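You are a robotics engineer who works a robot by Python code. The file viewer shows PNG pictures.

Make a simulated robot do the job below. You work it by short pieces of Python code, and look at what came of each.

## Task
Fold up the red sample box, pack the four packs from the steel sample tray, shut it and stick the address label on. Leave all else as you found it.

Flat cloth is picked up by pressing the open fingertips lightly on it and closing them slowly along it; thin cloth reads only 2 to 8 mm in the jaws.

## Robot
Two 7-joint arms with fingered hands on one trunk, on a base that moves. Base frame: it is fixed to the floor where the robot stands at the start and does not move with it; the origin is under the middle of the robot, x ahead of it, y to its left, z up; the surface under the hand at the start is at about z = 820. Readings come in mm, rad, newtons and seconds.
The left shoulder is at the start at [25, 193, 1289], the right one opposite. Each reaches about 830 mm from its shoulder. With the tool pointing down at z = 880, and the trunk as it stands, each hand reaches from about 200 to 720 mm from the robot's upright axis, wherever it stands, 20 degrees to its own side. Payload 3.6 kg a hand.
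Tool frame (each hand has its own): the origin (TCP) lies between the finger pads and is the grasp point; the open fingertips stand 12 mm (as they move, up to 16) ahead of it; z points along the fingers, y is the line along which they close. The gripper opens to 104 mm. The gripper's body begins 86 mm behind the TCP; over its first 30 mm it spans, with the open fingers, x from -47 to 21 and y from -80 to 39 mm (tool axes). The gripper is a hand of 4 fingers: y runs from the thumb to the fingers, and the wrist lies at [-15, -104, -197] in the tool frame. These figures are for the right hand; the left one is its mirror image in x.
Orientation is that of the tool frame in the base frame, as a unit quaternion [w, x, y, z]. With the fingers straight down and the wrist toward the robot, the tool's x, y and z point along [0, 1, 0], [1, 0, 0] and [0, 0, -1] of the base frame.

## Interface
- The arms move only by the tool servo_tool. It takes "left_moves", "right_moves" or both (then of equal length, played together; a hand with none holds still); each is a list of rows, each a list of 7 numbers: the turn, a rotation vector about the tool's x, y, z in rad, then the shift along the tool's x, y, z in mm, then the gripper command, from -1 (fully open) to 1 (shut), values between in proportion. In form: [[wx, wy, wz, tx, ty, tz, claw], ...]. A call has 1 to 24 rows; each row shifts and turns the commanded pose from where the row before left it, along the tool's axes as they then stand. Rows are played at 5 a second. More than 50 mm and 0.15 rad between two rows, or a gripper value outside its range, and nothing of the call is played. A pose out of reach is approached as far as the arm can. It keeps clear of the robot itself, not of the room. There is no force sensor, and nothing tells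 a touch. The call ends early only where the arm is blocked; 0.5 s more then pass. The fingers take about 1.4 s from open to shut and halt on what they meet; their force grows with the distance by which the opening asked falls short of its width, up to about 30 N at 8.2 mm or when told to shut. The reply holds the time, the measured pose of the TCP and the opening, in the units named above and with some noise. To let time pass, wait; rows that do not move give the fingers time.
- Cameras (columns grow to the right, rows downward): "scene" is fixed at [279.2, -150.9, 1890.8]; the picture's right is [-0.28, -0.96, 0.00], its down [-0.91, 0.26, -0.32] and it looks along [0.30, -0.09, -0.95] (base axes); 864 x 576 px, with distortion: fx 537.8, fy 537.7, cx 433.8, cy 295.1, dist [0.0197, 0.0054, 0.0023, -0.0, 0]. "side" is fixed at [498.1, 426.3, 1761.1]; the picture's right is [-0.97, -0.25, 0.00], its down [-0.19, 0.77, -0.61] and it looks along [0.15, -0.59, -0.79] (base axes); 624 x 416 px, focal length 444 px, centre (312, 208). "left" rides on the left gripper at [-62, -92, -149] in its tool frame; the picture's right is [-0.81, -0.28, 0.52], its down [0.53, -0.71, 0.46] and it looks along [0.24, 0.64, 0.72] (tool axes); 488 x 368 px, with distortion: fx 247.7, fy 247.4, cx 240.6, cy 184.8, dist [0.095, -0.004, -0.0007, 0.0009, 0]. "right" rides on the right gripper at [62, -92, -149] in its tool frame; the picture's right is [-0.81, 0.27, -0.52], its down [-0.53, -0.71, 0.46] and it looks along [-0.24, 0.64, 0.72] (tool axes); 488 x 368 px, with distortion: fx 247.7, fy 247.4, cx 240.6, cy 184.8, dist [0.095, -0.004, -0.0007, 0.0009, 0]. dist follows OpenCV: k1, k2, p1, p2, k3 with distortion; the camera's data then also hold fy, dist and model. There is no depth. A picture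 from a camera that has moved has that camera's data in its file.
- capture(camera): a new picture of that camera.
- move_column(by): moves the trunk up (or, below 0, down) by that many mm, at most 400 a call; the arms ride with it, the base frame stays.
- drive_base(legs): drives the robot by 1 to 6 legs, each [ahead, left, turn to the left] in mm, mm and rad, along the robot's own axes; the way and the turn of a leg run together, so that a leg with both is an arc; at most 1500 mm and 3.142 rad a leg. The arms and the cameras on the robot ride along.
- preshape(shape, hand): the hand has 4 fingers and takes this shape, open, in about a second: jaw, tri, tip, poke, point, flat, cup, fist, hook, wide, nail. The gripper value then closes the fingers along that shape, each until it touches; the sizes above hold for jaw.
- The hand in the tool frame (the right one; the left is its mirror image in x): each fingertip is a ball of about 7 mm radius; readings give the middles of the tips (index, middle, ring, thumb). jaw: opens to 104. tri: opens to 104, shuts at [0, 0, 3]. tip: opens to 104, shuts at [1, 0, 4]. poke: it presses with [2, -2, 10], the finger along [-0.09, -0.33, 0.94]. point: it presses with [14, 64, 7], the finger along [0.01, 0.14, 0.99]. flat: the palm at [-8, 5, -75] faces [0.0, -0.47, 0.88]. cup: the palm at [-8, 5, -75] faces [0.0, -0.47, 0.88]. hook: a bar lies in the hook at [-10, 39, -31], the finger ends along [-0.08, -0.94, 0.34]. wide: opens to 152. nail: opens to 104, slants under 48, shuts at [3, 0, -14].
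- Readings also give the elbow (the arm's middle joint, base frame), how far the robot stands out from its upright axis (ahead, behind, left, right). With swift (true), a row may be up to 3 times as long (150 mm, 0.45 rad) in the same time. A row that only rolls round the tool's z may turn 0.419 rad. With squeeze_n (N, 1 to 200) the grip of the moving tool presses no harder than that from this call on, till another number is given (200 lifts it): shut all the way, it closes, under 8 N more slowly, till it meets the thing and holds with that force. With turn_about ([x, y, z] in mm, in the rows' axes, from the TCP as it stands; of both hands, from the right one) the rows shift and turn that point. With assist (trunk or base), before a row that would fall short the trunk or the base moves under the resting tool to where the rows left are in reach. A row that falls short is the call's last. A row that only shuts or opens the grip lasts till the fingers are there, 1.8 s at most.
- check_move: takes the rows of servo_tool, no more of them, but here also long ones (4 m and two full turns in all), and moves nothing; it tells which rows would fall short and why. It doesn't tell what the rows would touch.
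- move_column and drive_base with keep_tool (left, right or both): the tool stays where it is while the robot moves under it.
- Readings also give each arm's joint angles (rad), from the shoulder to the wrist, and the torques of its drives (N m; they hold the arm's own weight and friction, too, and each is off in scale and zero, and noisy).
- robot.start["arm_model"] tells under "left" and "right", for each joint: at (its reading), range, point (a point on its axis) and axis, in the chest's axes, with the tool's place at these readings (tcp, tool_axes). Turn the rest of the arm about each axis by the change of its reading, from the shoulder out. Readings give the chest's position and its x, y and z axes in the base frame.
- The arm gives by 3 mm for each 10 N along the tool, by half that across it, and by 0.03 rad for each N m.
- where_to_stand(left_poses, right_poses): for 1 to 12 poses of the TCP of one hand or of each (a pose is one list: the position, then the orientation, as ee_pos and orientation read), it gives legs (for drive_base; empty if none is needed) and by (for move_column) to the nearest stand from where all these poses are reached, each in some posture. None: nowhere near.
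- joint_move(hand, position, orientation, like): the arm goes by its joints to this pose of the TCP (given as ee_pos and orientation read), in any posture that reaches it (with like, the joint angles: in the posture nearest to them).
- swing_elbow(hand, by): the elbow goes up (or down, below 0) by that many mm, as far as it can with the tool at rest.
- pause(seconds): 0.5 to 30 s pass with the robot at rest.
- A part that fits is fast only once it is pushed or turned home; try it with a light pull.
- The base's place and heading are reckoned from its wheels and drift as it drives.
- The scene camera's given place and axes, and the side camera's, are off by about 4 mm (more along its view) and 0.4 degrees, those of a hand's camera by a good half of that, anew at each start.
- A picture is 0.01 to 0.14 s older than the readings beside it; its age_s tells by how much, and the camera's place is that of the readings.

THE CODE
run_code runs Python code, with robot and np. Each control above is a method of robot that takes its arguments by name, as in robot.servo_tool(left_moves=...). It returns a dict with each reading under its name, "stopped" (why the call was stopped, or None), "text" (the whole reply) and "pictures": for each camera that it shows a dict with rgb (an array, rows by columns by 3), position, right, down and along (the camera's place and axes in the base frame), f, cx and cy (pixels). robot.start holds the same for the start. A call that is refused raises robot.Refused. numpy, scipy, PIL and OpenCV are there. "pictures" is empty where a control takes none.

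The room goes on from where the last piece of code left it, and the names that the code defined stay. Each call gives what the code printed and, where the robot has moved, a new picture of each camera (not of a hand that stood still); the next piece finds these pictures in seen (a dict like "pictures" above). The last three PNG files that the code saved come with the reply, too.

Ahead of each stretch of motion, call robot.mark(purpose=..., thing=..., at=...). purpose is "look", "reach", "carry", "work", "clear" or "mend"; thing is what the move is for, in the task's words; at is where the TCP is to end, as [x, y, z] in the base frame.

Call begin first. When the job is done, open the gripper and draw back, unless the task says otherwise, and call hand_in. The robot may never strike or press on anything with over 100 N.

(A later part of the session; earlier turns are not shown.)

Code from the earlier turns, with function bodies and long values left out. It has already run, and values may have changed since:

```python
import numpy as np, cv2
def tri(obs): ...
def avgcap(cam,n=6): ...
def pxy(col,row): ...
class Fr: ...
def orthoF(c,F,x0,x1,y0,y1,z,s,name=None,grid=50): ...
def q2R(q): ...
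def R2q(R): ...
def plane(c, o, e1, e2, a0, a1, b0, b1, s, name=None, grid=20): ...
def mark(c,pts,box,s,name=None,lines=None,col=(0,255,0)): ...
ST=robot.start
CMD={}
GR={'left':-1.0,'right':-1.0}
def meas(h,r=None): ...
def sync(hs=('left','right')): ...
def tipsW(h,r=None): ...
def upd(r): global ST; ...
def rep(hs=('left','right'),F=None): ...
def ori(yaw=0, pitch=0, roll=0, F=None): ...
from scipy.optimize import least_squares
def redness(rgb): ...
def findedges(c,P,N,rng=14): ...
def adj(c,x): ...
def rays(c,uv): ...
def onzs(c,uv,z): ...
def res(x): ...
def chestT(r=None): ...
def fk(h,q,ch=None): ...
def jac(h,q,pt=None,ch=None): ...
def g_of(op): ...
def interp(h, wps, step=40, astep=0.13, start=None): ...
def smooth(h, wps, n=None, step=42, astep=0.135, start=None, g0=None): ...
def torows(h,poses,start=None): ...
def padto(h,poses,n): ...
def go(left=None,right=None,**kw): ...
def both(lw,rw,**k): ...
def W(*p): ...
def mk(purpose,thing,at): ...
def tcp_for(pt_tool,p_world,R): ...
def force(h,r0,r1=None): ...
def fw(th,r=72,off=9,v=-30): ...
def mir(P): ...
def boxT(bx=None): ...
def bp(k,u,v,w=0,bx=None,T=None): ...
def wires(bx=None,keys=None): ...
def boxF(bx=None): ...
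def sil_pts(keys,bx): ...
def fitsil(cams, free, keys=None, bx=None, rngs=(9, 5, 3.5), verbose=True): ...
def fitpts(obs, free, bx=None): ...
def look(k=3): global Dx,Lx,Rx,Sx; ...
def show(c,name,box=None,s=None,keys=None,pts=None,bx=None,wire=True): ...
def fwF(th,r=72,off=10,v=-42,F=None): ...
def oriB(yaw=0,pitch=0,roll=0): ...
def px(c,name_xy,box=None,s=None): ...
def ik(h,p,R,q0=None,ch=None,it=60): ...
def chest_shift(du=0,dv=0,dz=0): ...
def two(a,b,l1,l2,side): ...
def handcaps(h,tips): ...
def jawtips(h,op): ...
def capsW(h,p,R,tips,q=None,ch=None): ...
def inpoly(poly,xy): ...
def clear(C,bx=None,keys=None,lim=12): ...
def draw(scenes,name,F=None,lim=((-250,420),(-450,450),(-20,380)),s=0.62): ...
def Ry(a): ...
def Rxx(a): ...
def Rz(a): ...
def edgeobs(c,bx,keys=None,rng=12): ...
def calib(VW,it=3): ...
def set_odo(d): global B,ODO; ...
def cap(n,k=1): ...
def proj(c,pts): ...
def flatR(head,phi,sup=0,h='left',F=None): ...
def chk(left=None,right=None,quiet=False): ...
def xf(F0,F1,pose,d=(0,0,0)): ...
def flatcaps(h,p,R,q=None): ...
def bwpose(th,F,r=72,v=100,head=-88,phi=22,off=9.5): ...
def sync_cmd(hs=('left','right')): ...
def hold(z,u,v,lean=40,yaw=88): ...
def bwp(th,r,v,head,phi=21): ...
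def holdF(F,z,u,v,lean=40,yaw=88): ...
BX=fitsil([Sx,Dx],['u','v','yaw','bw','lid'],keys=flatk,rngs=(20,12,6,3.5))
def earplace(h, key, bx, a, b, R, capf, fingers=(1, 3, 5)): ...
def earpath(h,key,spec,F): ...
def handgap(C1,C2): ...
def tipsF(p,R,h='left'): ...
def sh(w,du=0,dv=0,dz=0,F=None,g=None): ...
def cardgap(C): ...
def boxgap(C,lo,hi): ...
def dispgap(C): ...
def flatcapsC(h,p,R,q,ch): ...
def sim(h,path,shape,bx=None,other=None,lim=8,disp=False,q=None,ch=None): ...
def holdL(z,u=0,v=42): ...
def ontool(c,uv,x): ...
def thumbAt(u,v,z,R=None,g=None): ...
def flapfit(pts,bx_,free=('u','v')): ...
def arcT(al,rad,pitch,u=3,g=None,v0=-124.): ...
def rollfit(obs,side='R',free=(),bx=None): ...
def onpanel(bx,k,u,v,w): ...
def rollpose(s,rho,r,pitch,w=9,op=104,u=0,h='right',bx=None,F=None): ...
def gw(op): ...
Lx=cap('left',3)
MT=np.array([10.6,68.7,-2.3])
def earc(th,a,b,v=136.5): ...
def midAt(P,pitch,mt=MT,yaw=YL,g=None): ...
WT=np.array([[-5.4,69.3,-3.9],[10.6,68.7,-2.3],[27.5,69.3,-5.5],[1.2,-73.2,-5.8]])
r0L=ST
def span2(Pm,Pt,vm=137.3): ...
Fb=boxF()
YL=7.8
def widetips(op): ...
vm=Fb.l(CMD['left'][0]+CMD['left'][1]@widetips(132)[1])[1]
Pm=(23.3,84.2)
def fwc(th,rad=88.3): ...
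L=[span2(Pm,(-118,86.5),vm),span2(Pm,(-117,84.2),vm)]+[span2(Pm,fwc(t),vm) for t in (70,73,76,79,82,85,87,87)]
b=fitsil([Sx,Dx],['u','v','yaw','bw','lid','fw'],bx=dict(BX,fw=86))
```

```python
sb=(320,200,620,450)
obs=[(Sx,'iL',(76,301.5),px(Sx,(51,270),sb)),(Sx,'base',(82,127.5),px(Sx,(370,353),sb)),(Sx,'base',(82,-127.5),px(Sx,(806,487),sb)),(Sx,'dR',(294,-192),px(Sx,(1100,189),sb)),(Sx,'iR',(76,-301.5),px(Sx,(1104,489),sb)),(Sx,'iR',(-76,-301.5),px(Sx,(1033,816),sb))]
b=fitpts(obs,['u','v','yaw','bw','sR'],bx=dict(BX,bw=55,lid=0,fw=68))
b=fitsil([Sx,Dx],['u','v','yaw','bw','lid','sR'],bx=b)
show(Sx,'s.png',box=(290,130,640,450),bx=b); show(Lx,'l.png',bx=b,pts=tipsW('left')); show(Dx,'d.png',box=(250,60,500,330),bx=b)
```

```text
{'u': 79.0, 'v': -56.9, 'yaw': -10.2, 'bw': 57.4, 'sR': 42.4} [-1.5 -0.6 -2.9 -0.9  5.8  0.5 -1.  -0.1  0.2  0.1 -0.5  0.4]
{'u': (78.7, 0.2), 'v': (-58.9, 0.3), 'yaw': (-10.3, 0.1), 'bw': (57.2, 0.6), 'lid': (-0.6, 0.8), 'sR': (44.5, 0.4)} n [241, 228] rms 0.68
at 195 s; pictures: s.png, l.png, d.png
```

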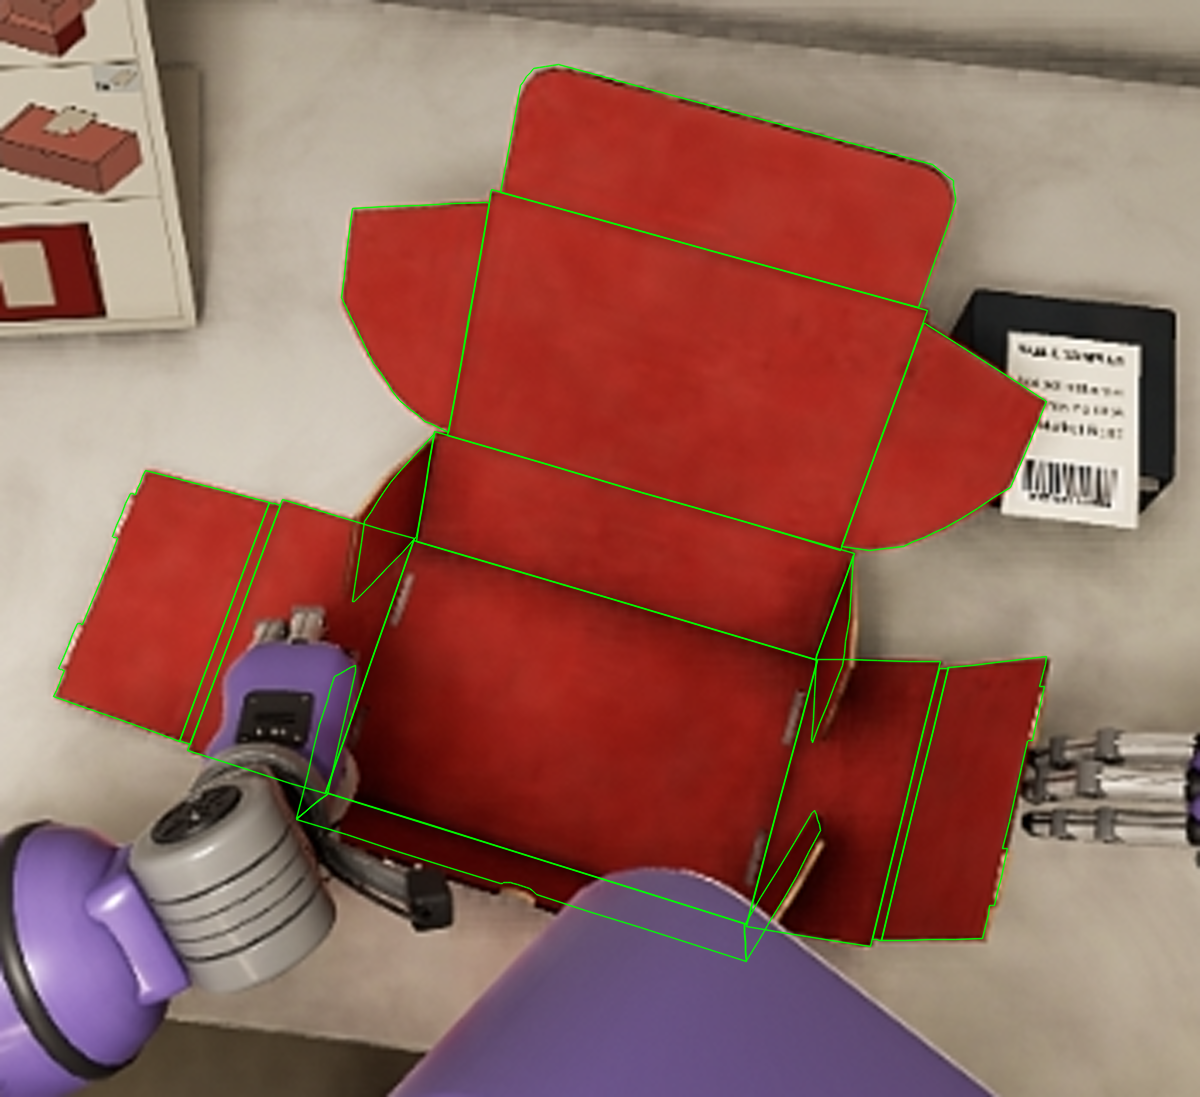

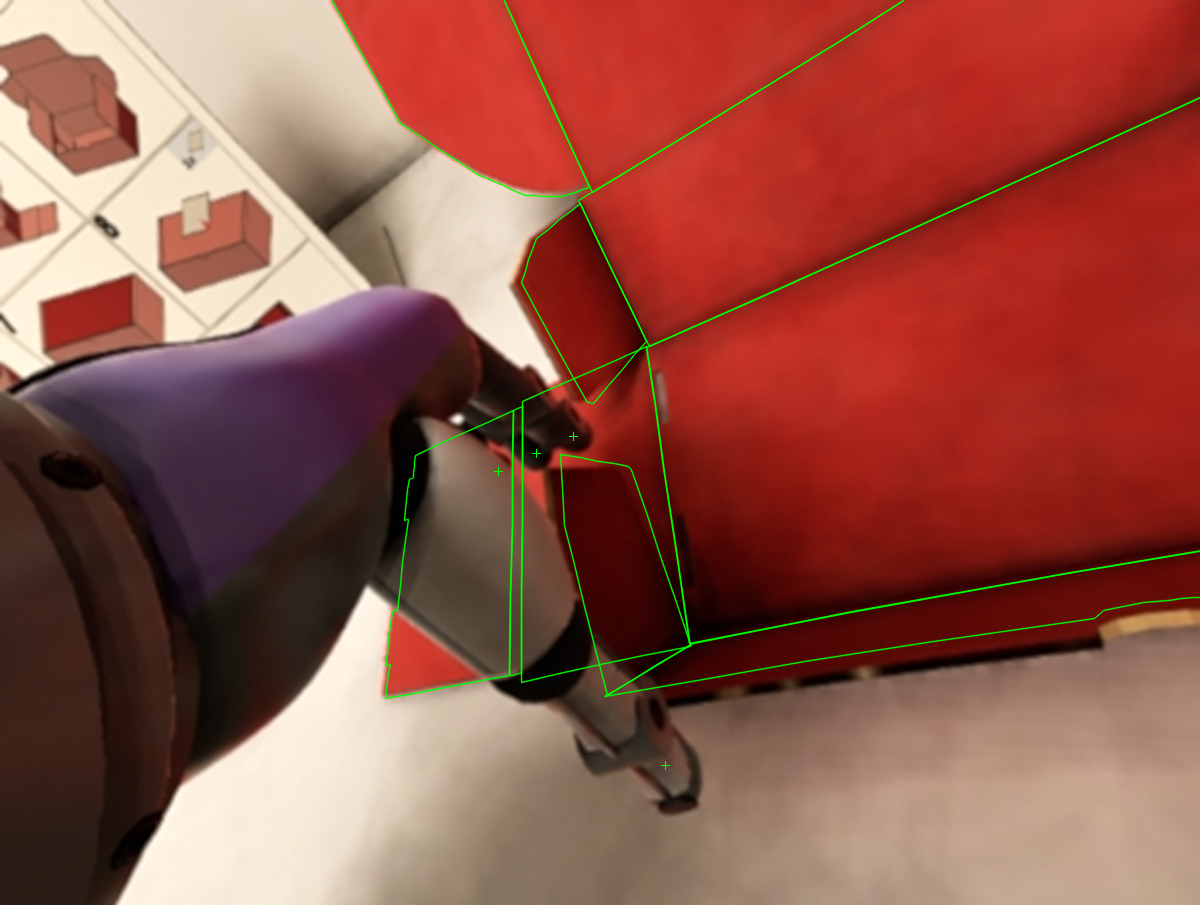

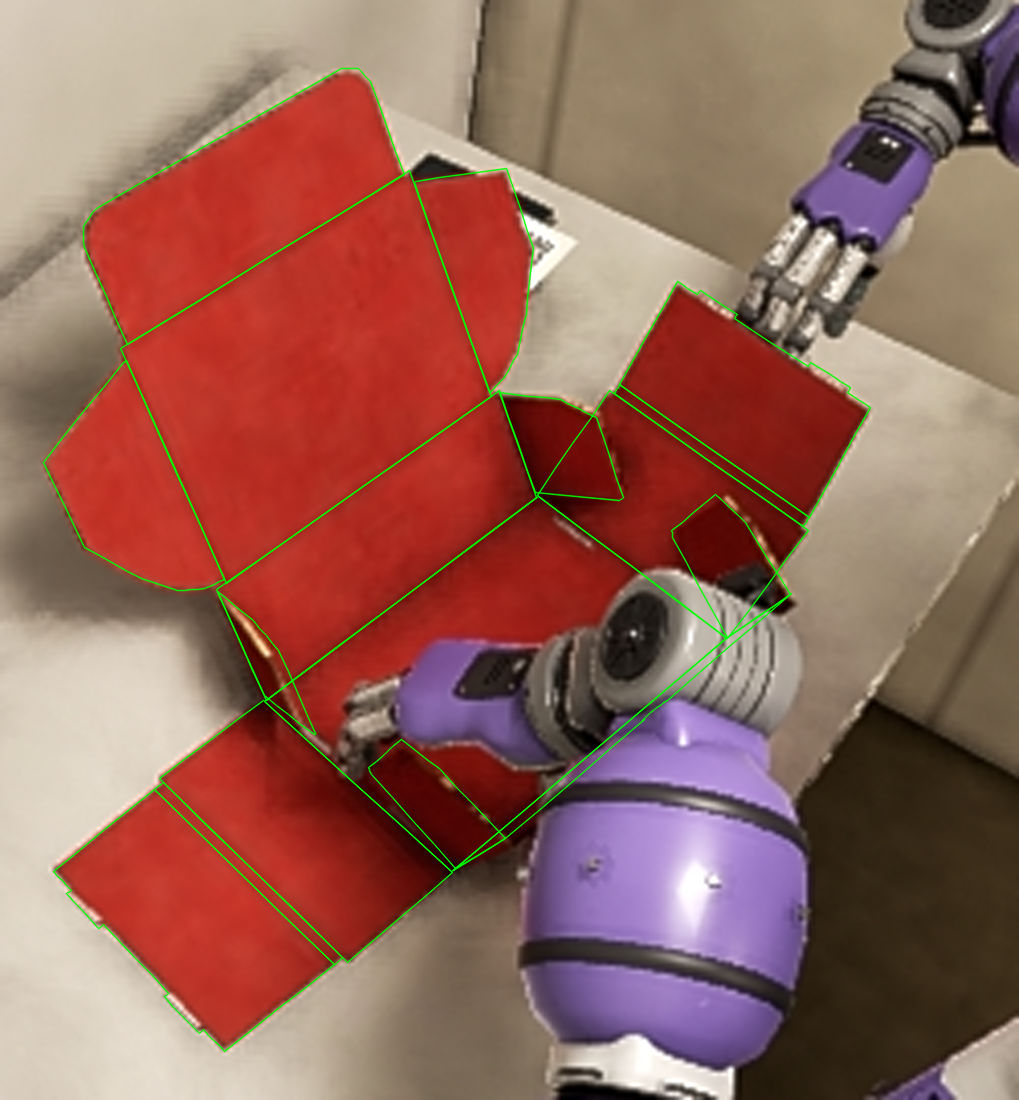

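```python
obs=[(Lx,'ebL',(148,204),px(Lx,(513,286))),(Lx,'ebL',(160,178),px(Lx,(532,237))),(Lx,'ebL',(86,204),px(Lx,(584,403))),(Lx,'efL',(-148,204),px(Lx,(548,468))),(Lx,'efL',(-86,204),px(Lx,(630,468))),(Lx,'fw',(-165.5,10),px(Lx,(1100,645))),(Lx,'base',(82,127.5),px(Lx,(646,346))),(Lx,'base',(-82,127.5),px(Lx,(690,646)))]
b2=fitpts(obs,['u','v','fw','efL','ebL'],bx=b)
BX.update(b); BX.update({k:b2[k] for k in ('fw','efL','ebL')}); BX.update(u=(b['u']+b2['u'])/2,v=(b['v']+b2['v'])/2); Fb=boxF()
print(Fb.l(tipsW('left')).round(1),Fb.l(tipsW('right')).round(1))
def earP(key,th,a,b,eps=None):
    f=1 if key[1]=='b' else -1; s=1 if key[2]=='L' else -1
    bx=dict(BX,**{'bw' if f>0 else 'fw':th}); 
    if eps is not None: bx[key]=eps
    return Fb.l(bp(key,f*(82+a),s*(126+b),bx=bx))
for key,ths in (('ebL',(57,70,90)),('efL',(63,75,90))):
    for th in ths: print(key,th,[earP(key,th,*ab).round(0).tolist() for ab in ((86,40),(78,52),(66,78))])
show(Lx,'l.png',bx=BX,pts=tipsW('left'))
```

```text
{'u': 79.0, 'v': -58.1, 'fw': 64.3, 'efL': 86.6, 'ebL': 76.4} [ 1.1 -0.6 -0.2  1.3 -0.2  1.8  1.8 -0.8 -2.8 -0.4  0.6 -0.1 -0.4  0.7 -1.1 -1. ]
[[ -23.3  128.4   84.3]
 [ -23.9  145.5   83.8]
 [ -27.9  161.    87.2]
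 [-133.5  103.8   89.6]] [[  -5.6 -249.2  111.6]
 [  11.3 -244.5  111.1]
 [  28.1 -243.9  114.7]
 [  16.7 -353.2   61.8]]
ebL 57 [[96.0, 135.0, 95.0], [82.0, 138.0, 94.0], [54.0, 144.0, 98.0]]
ebL 70 [[75.0, 135.0, 96.0], [61.0, 138.0, 92.0], [33.0, 144.0, 89.0]]
ebL 90 [[43.0, 135.0, 88.0], [31.0, 138.0, 80.0], [6.0, 144.0, 68.0]]
efL 63 [[-85.0, 128.0, 96.0], [-71.0, 129.0, 95.0], [-43.0, 131.0, 96.0]]
efL 75 [[-66.0, 128.0, 95.0], [-52.0, 129.0, 90.0], [-24.0, 131.0, 85.0]]
efL 90 [[-42.0, 128.0, 88.0], [-30.0, 129.0, 80.0], [-4.0, 131.0, 68.0]]
at 195 s; pictures: l.png
```

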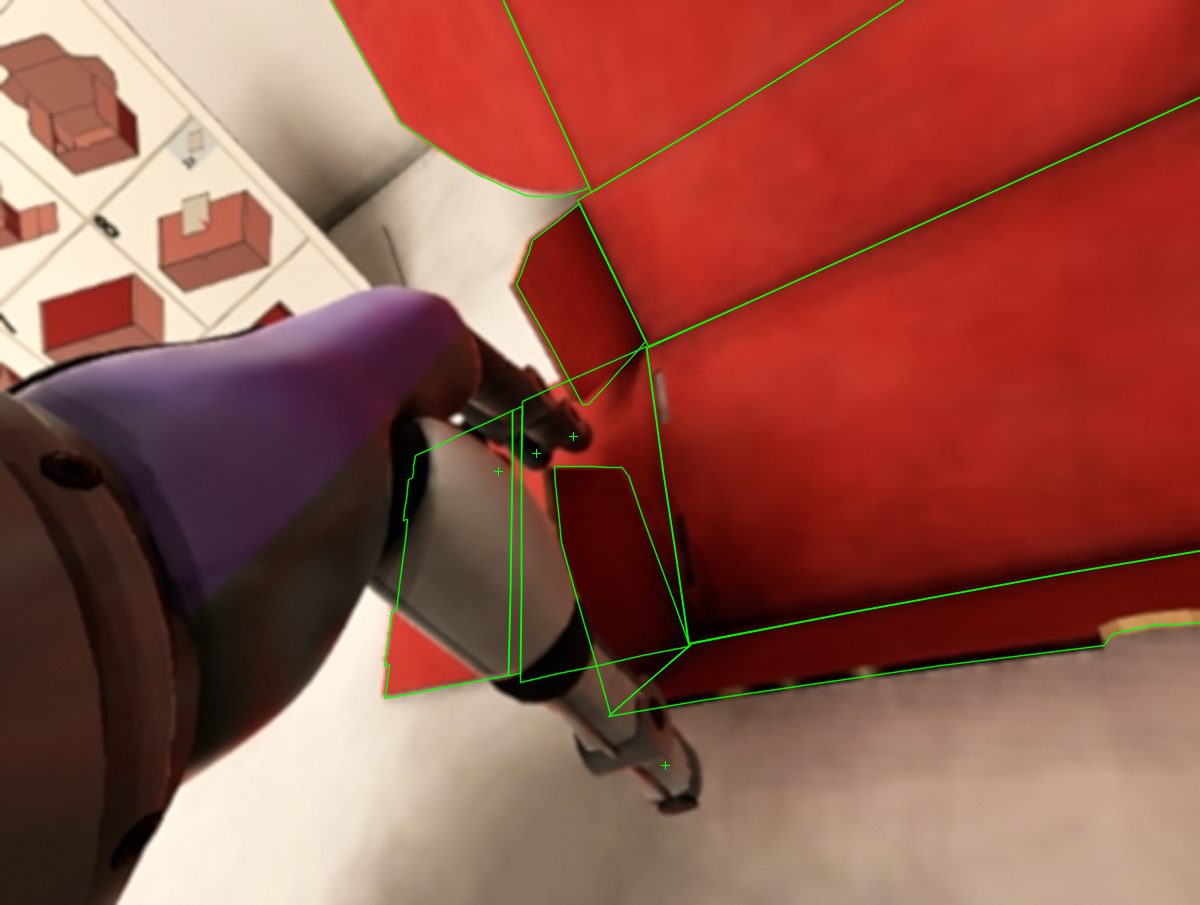

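```python
YL=-1.8; OP=107; MT=widetips(OP)[1]
def earmid(th,a,b,pitch):
    P=earP('ebL',th,a,b); P[1]=135.3; return midAt(P,pitch,MT,YL,gw(OP))
L0=smooth('left',[midAt([-15,142,116],-3,MT,5,gw(OP)),midAt([55,137,122],-3,MT,0,gw(OP)),midAt([94,135.3,113],-3,MT,YL,gw(OP)),earmid(57,90,44,-4)])
L1=[earmid(57,84.4,44,-4)]
for th,a in ((61,84.3),(67,84.3),(74,84.4),(81,84.4),(86,84.2),(89,83.6),(90,82.4)):
    s=(th-57)/33; L1.append(earmid(th,a,44-4*s,-4-6.5*s))
_=sim('left',L0,lambda g:widetips(OP),lim=8)
_=sim('left',L1,lambda g:widetips(OP),bx=[dict(BX,bw=t) for t in (57,61,67,74,81,86,89,90)],lim=8)
wR,_=rollpose(44.5,19,66,24,w=27,u=-4)
Rr=smooth('right',[wR],n=len(L0))
if chk(left=L0+L1,right=Rr):
    mk('mend','red sample box: hold front and back walls upright',L1[-1][0]); r=go(left=L0,right=Rr); r0L=ST
    Lx=cap('left',3); show(Lx,'l0.png',box=(160,90,360,368),bx=BX,pts=tipsW('left')); rep(('left','right'),Fb)
```

```text
0 [[-21.0, 145.0, 100.0], [-137.0, 110.0, 106.0]] ik 0 q4 2.21 {}  
1 [[-15.0, 142.0, 116.0], [-135.0, 120.0, 123.0]] ik 0 q4 2.24 {}  
2 [[13.0, 140.0, 120.0], [-108.0, 124.0, 128.0]] ik 0 q4 2.15 {}  
3 [[55.0, 137.0, 122.0], [-65.0, 126.0, 130.0]] ik 0 q4 2.0 {}  
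4 [[93.0, 135.0, 115.0], [-28.0, 128.0, 122.0]] ik 0 q4 1.84 {}  
5 [[95.0, 135.0, 100.0], [-26.0, 128.0, 110.0]] ik 0 q4 1.79 {'ebL/m2': 2}  
0 [[92.0, 135.0, 96.0], [-29.0, 128.0, 105.0]] ik 0 q4 1.79 {'efL/t2': 6, 'ebL/m2': -4, 'ebL/r2': 8}  
1 [[86.0, 135.0, 96.0], [-35.0, 128.0, 107.0]] ik 0 q4 1.81 {'efL/t2': 4, 'ebL/m2': -4}  
2 [[77.0, 135.0, 95.0], [-44.0, 128.0, 109.0]] ik 0 q4 1.84 {'efL/t2': 5, 'ebL/m2': -4}  
3 [[66.0, 135.0, 94.0], [-54.0, 128.0, 111.0]] ik 0 q4 1.86 {'efL/t2': 7, 'ebL/m2': -4}  
4 [[56.0, 135.0, 91.0], [-64.0, 128.0, 111.0]] ik 0 q4 1.88 {'efL/t2': 7, 'ebL/m2': -4}  
5 [[49.0, 135.0, 88.0], [-71.0, 128.0, 110.0]] ik 0 q4 1.89 {'efL/t2': 6, 'ebL/i2': 8, 'ebL/m2': -4}  
6 [[44.0, 135.0, 86.0], [-75.0, 128.0, 109.0]] ik 0 q4 1.9 {'efL/t2': 6, 'ebL/i2': 8, 'ebL/m2': -5}  
7 [[43.0, 135.0, 84.0], [-76.0, 128.0, 107.0]] ik 0 q4 1.9 {'efL/t2': 5, 'ebL/i2': 7, 'ebL/m2': -6}  
every row is in reach
left tcp [ 34.1 126.3 108.5] err [-0.6 -0.1  1.2] rot [ 0.1 -0.1  0.1] open 106.6 wide
   tips [[93.5, 118.5, 101.9], [94.8, 135.1, 101.0], [96.4, 151.7, 104.6], [-26.0, 127.8, 111.6]] tool [[-6.1, 59.9, 2.5], [10.6, 60.8, 3.3], [27.2, 61.6, -0.3], [-0.3, -60.2, 1.0]]
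   q [0.801, 0.476, -0.885, 1.792, 0.419, -1.374, 0.705] tau [13.16, 0.74, 5.42, 5.94, -0.26, 0.37, 0.13] elb [-280.  320.  265.]
right tcp [  -6.  -303.4   92.3] err [ 0.5 -1.5 -1.4] rot [ 0.2 -0.2  0.1] open 101.3 jaw
   tips [[-12.2, -249.5, 113.4], [5.2, -247.4, 113.0], [21.9, -249.2, 116.7], [-5.4, -357.1, 66.9]] tool [[6.1, 57.8, 2.8], [-11.3, 59.5, 4.1], [-28.0, 59.4, 0.0], [-0.4, -59.4, 1.2]]
   q [0.33, 0.838, -0.009, 1.18, 1.89, -1.613, -1.726] tau [8.95, 12.28, 4.62, 4.09, 1.1, -0.05, 0.01] elb [-272. -428.  282.]
t 196.4 base [146.8, -53.0, -0.41] chest [141.8, -49.5, 1306.7] [0.9025, -0.3958, -0.1698]
at 196 s; pictures: scene, right, left, side, l0.png
```

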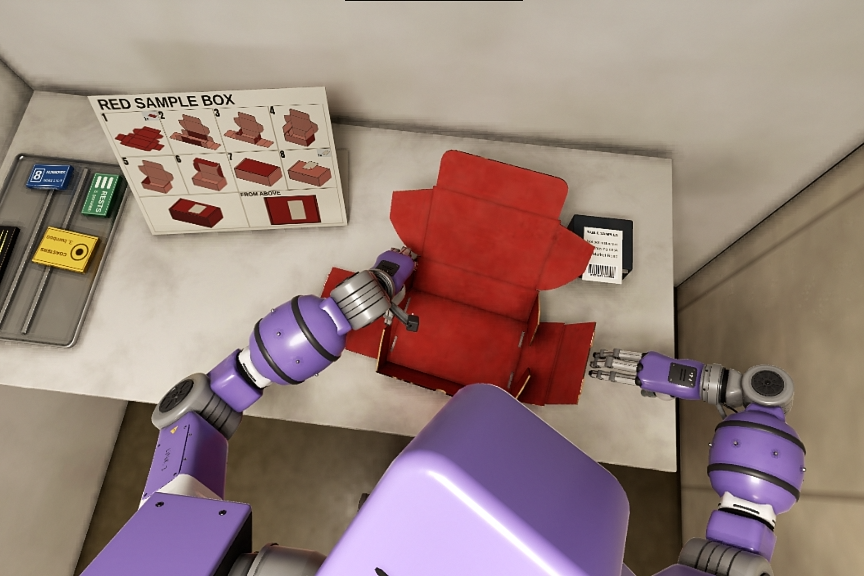

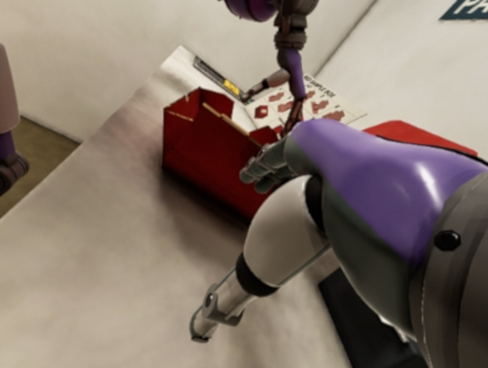

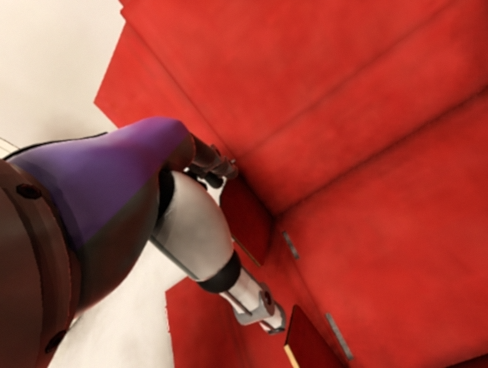

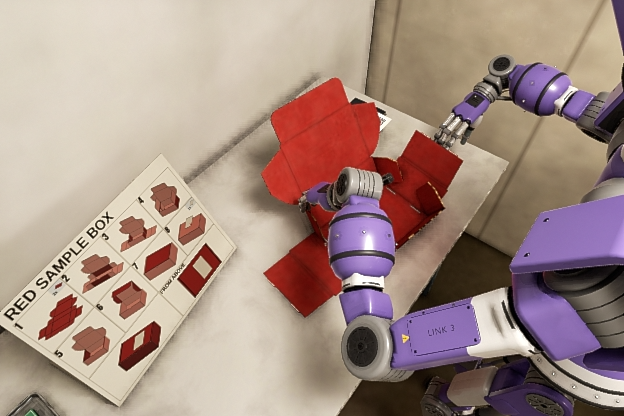

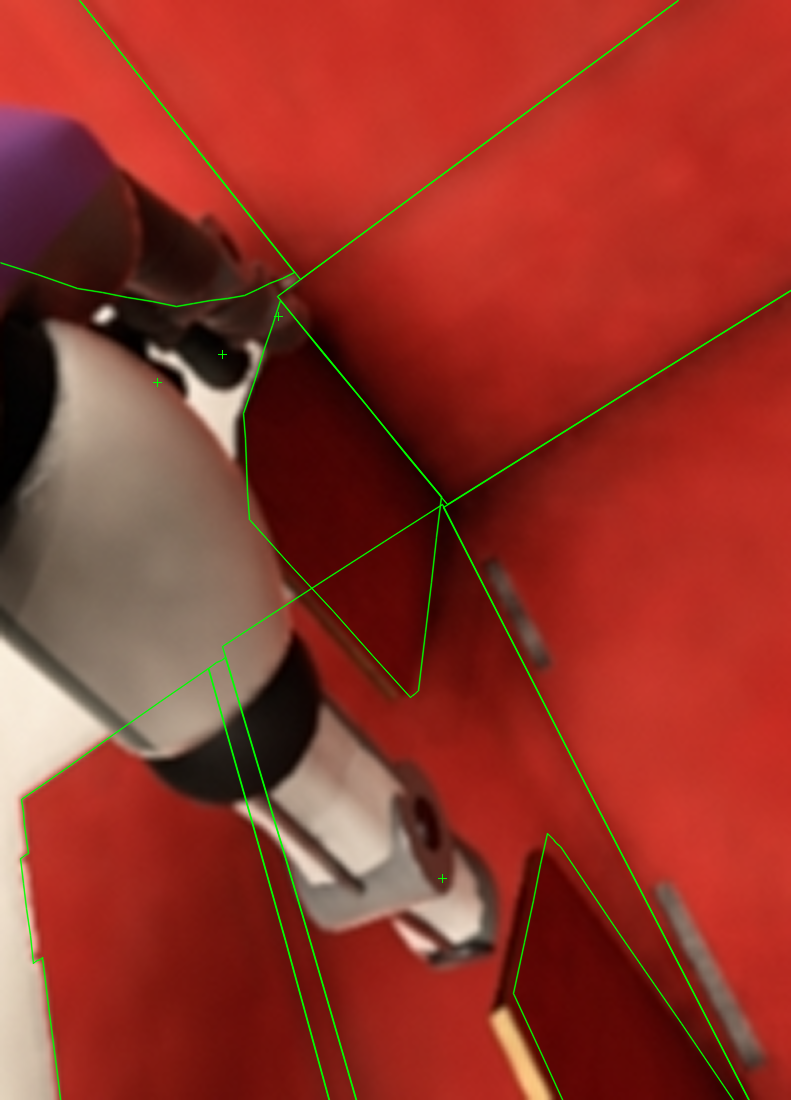

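```python
L1=[(p+Fb.R@[0,0.8,0],R,g) for p,R,g in L1]
r=go(left=L1); rep(('left',),Fb); print(force('left',r0L))
look(); b=fitsil([Sx,Dx],['u','v','yaw','bw','lid','sR'],bx=dict(BX,bw=89,lid=-2)); show(Lx,'l.png',box=(160,110,400,368),bx=b,pts=tipsW('left')); show(Rx,'r.png',box=(140,40,340,200),bx=b,pts=tipsW('left'))
```

```text
left tcp [-15.2 128.1 101.9] err [0.9 0.9 4.2] rot [ 0.1 -1.   0.1] open 95.7 wide
   tips [[43.2, 120.3, 89.5], [40.3, 137.8, 88.4], [46.3, 153.5, 92.1], [-74.8, 129.5, 110.8]] tool [[-6.1, 59.9, 2.5], [11.3, 56.7, 4.2], [27.2, 61.6, -0.3], [-0.3, -60.2, 1.0]]
   q [0.752, 0.536, -0.899, 1.913, 0.471, -1.477, 0.75] tau [9.65, 2.23, 2.98, 3.75, 0.05, 0.23, 0.2] elb [-294.  335.  261.]
t 198.5 base [146.8, -53.0, -0.41] chest [140.0, -49.7, 1307.4] [0.9029, -0.396, -0.1671]
[-1.6  1.2 10.2]
{'u': (76.5, 0.3), 'v': (-59.0, 0.3), 'yaw': (-9.3, 0.1), 'bw': (90.4, 0.4), 'lid': (-1.6, 0.6), 'sR': (44.3, 0.4)} n [223, 218] rms 1.01
at 199 s; pictures: scene, left, side, l.png, r.png
```

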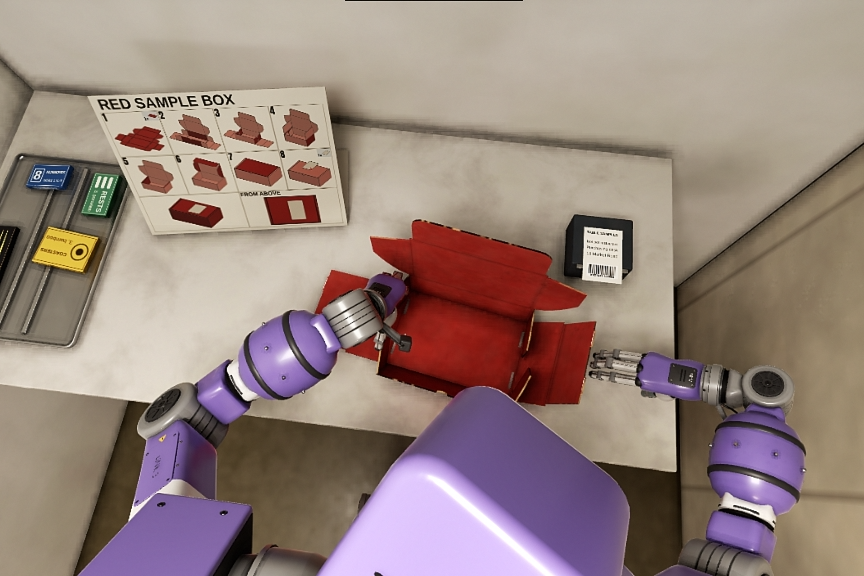

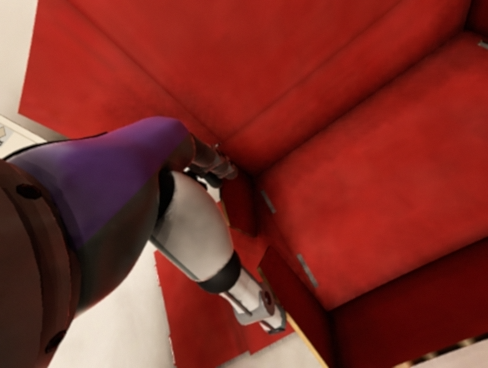

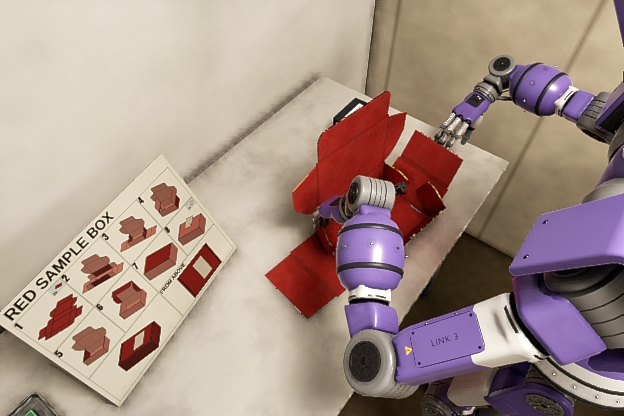

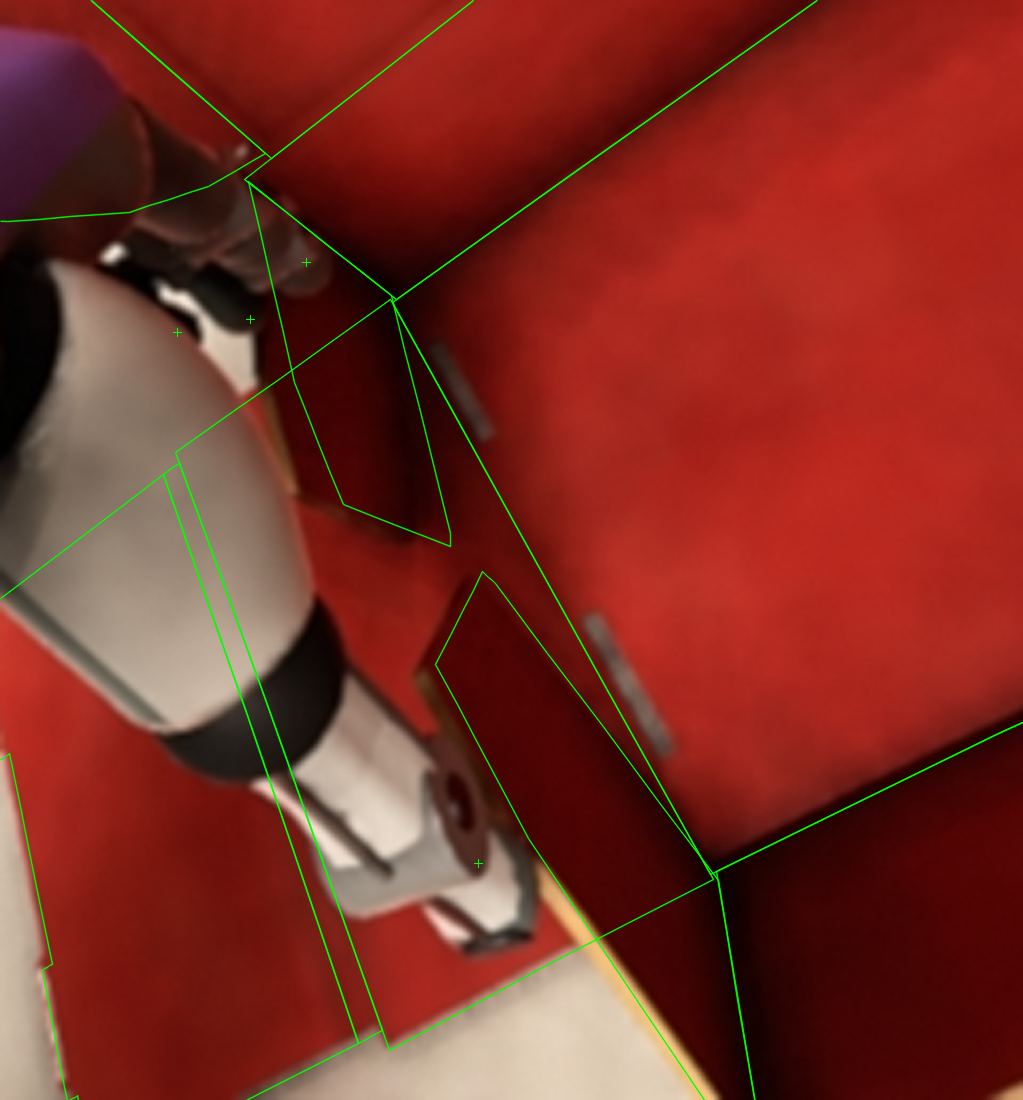

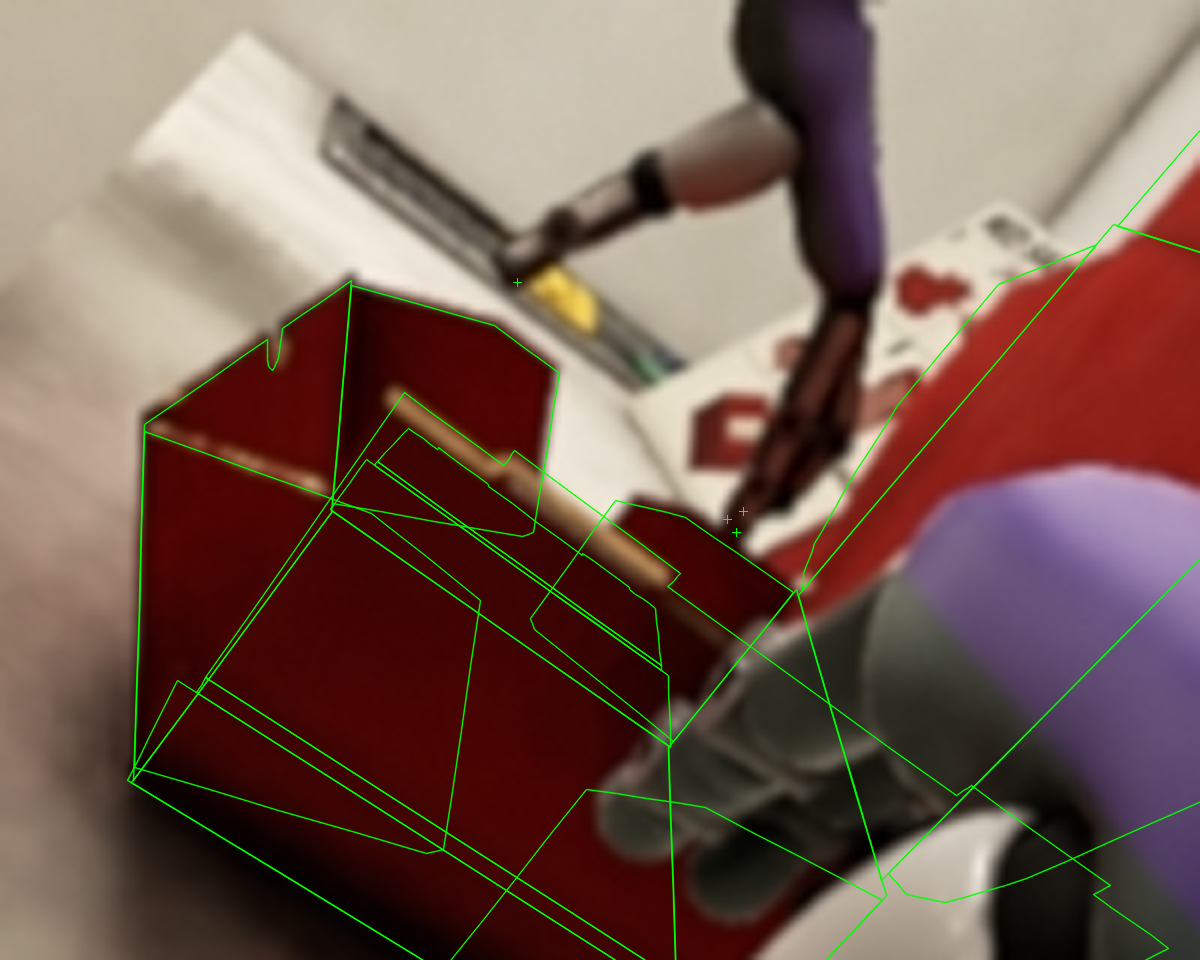

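```python
BX.update(u=76.6,v=-58.7,yaw=-9.3,bw=90,lid=-1.6,ebL=69,efL=85.3); Fb=boxF()
pc,Rc=CMD['left']; cm=Fb.l(pc+Rc@widetips(OP)[1]); ct=Fb.l(pc+Rc@widetips(OP)[3]); print(cm,ct,Fb.l(tipsW('left')).round(1))
def span3(Pm,Pt):
    def mkp(x):
        R=ori(x[2],x[0],0,Fb); t=widetips(x[1]); p=tcp_for(t[1],Fb.w(Pm),R); return p,R,t
    def rs(x):
        p,R,t=mkp(x); return Fb.l(p+R@t[3])-Pt
    x=least_squares(rs,[0,110,0]).x; p,R,t=mkp(x); return (p,R,gw(x[1]))
def thc(th,b,dz): 
    P=earP('efL',th,85.5+(46-b)*0.077,b); P[1]=129.2; P[2]-=dz; return P
pm=lambda z:np.array([cm[0],cm[1],z])
print(thc(64.3,46,0))
L=[span3(pm(83.8),thc(64.3,46,-4)),span3(pm(83.6),thc(64.3,46,0)),span3(pm(82.8),thc(64.3,46,3.3)),span3(pm(81.9),thc(64.3,46,5.8))]
print([(round(76*(1-g),1),Fb.l(p).round(1).tolist()) for p,R,g in L])
r=go(left=L); rep(('left',),Fb); print(force('left',r0L))
look(1); show(Lx,'l.png',box=(160,110,400,368),bx=BX,pts=tipsW('left')); show(Rx,'r.png',box=(140,40,340,200),bx=BX,pts=tipsW('left'))
```

```text
[ 47.642 135.88   83.9  ] [-71.498 130.849 107.13 ] [[ 47.5 120.1  89.5]
 [ 44.8 137.6  88.4]
 [ 51.1 153.3  92.1]
 [-70.3 131.3 110.8]]
[-77.768 129.2    98.423]
[(112.5, [-15.2, 127.1, 93.6]), (112.0, [-15.2, 127.1, 91.6]), (111.7, [-15.2, 127.1, 89.7]), (111.6, [-15.2, 127.1, 88.0])]
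left tcp [-13.6 128.2  94.1] err [1.6 1.  6.1] rot [ 0.3 -1.9  0.2] open 109.3 wide
   tips [[44.1, 120.6, 88.8], [51.9, 137.5, 90.3], [49.7, 153.3, 93.7], [-77.6, 130.1, 98.2]] tool [[-5.9, 58.1, 2.8], [11.2, 65.3, 1.1], [27.0, 62.5, -2.1], [0.1, -64.1, -1.4]]
   q [0.675, 0.569, -0.913, 1.983, 0.319, -1.384, 0.817] tau [6.43, 2.54, 1.2, 2.07, 0.81, -0.29, 0.03] elb [-312.  346.  251.]
t 200.6 base [146.8, -53.0, -0.41] chest [139.8, -49.7, 1307.4] [0.9029, -0.396, -0.1669]
[-1.3  2.  16.8]
at 201 s; pictures: scene, left, side, l.png, r.png
```

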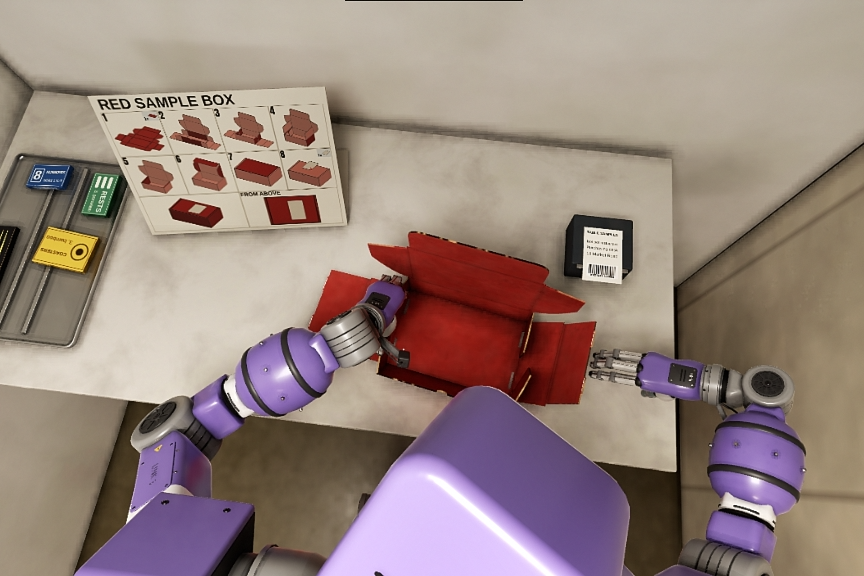

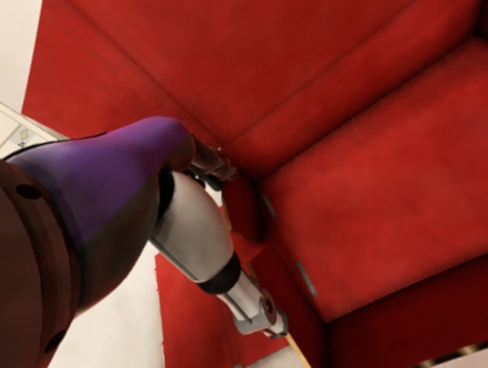

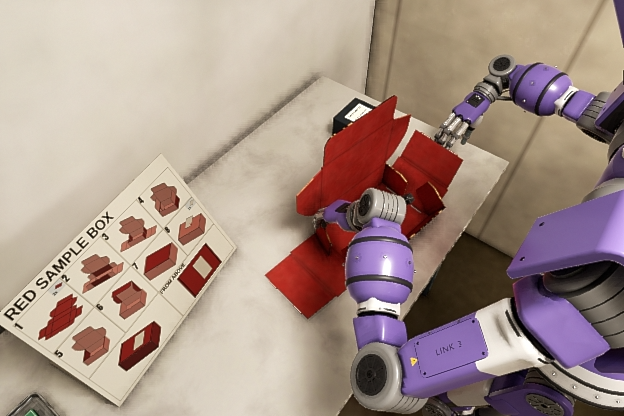

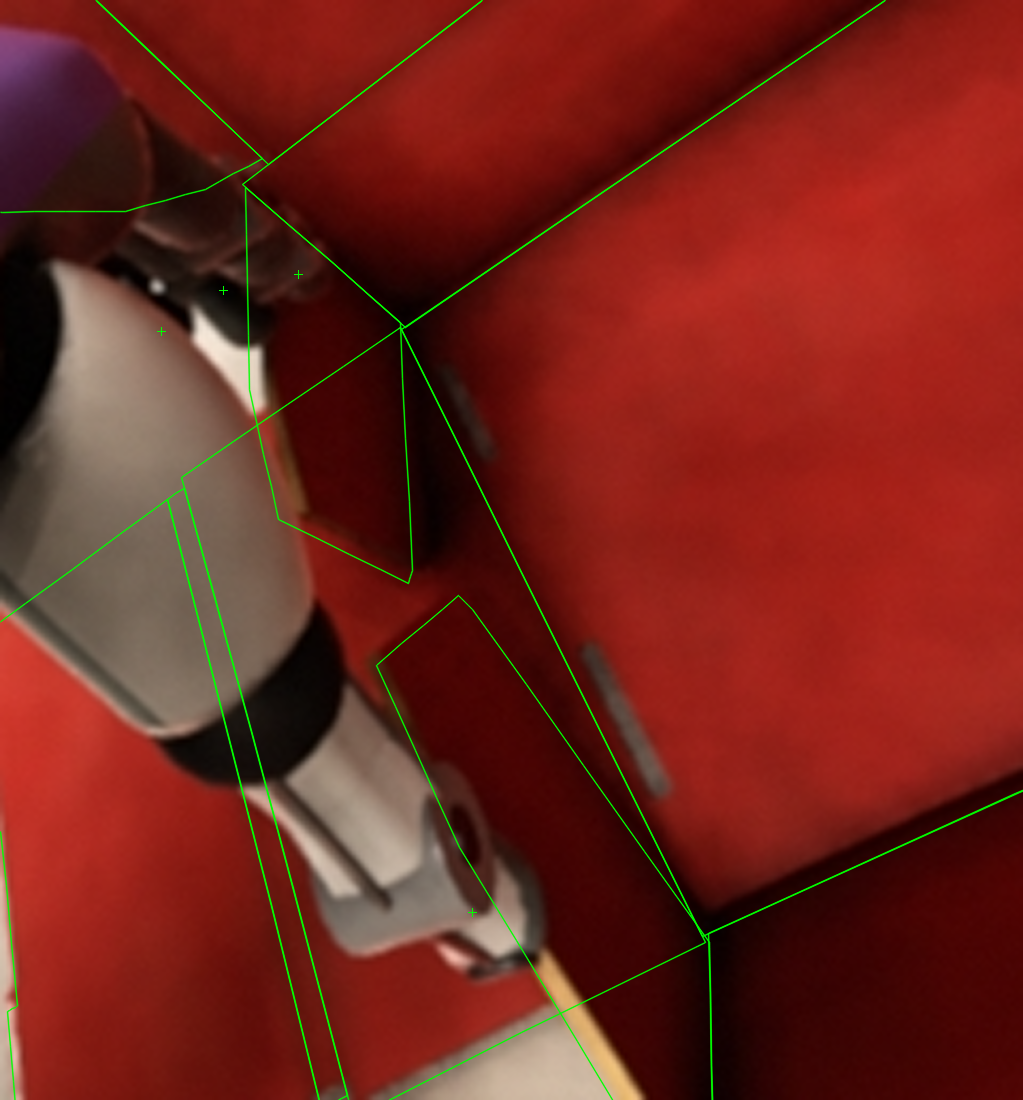

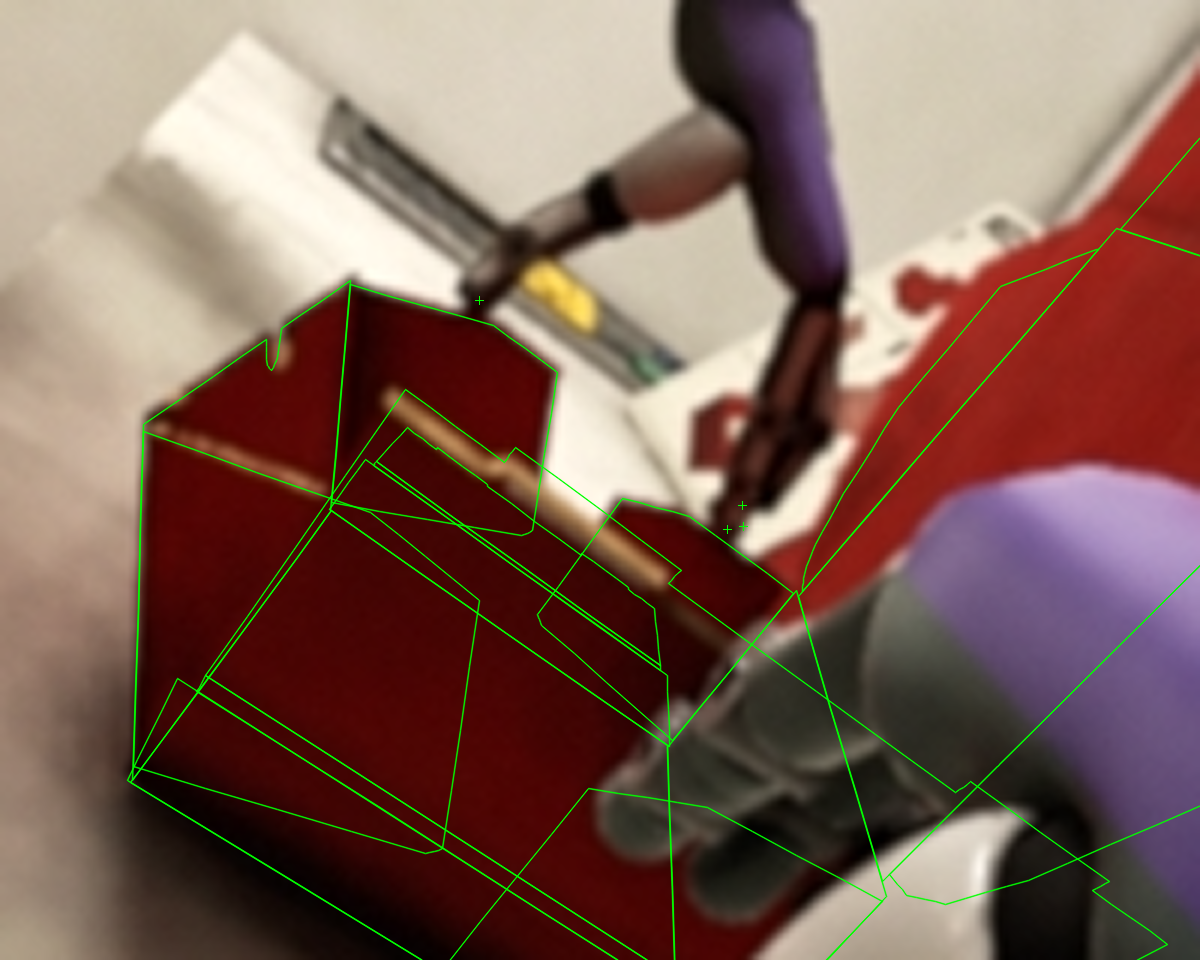

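```python
look(); b=fitsil([Sx,Dx],['u','v','yaw','bw','lid','sR'],bx=dict(BX,bw=94)); 
b2=fitsil([Sx,Dx],['u','v','yaw','bw','lid','sR','z','tilt','roll'],bx=b)
show(Sx,'s.png',box=(320,200,620,450),bx=b); show(Lx,'l.png',bx=b); show(Dx,'d.png',box=(260,70,500,330),bx=b)
```

```text
{'u': (76.9, 0.3), 'v': (-59.4, 0.3), 'yaw': (-9.4, 0.1), 'bw': (92.9, 0.4), 'lid': (-1.7, 0.5), 'sR': (44.1, 0.4)} n [208, 234] rms 0.75
{'u': (78.8, 0.4), 'v': (-60.3, 0.4), 'yaw': (-9.2, 0.1), 'bw': (92.8, 0.3), 'lid': (-3.0, 0.5), 'sR': (44.3, 0.4), 'z': (-2.1, 0.7), 'tilt': (-1.3, 0.3), 'roll': (-0.0, 0.1)} n [205, 232] rms 0.63
at 201 s; pictures: s.png, l.png, d.png
```

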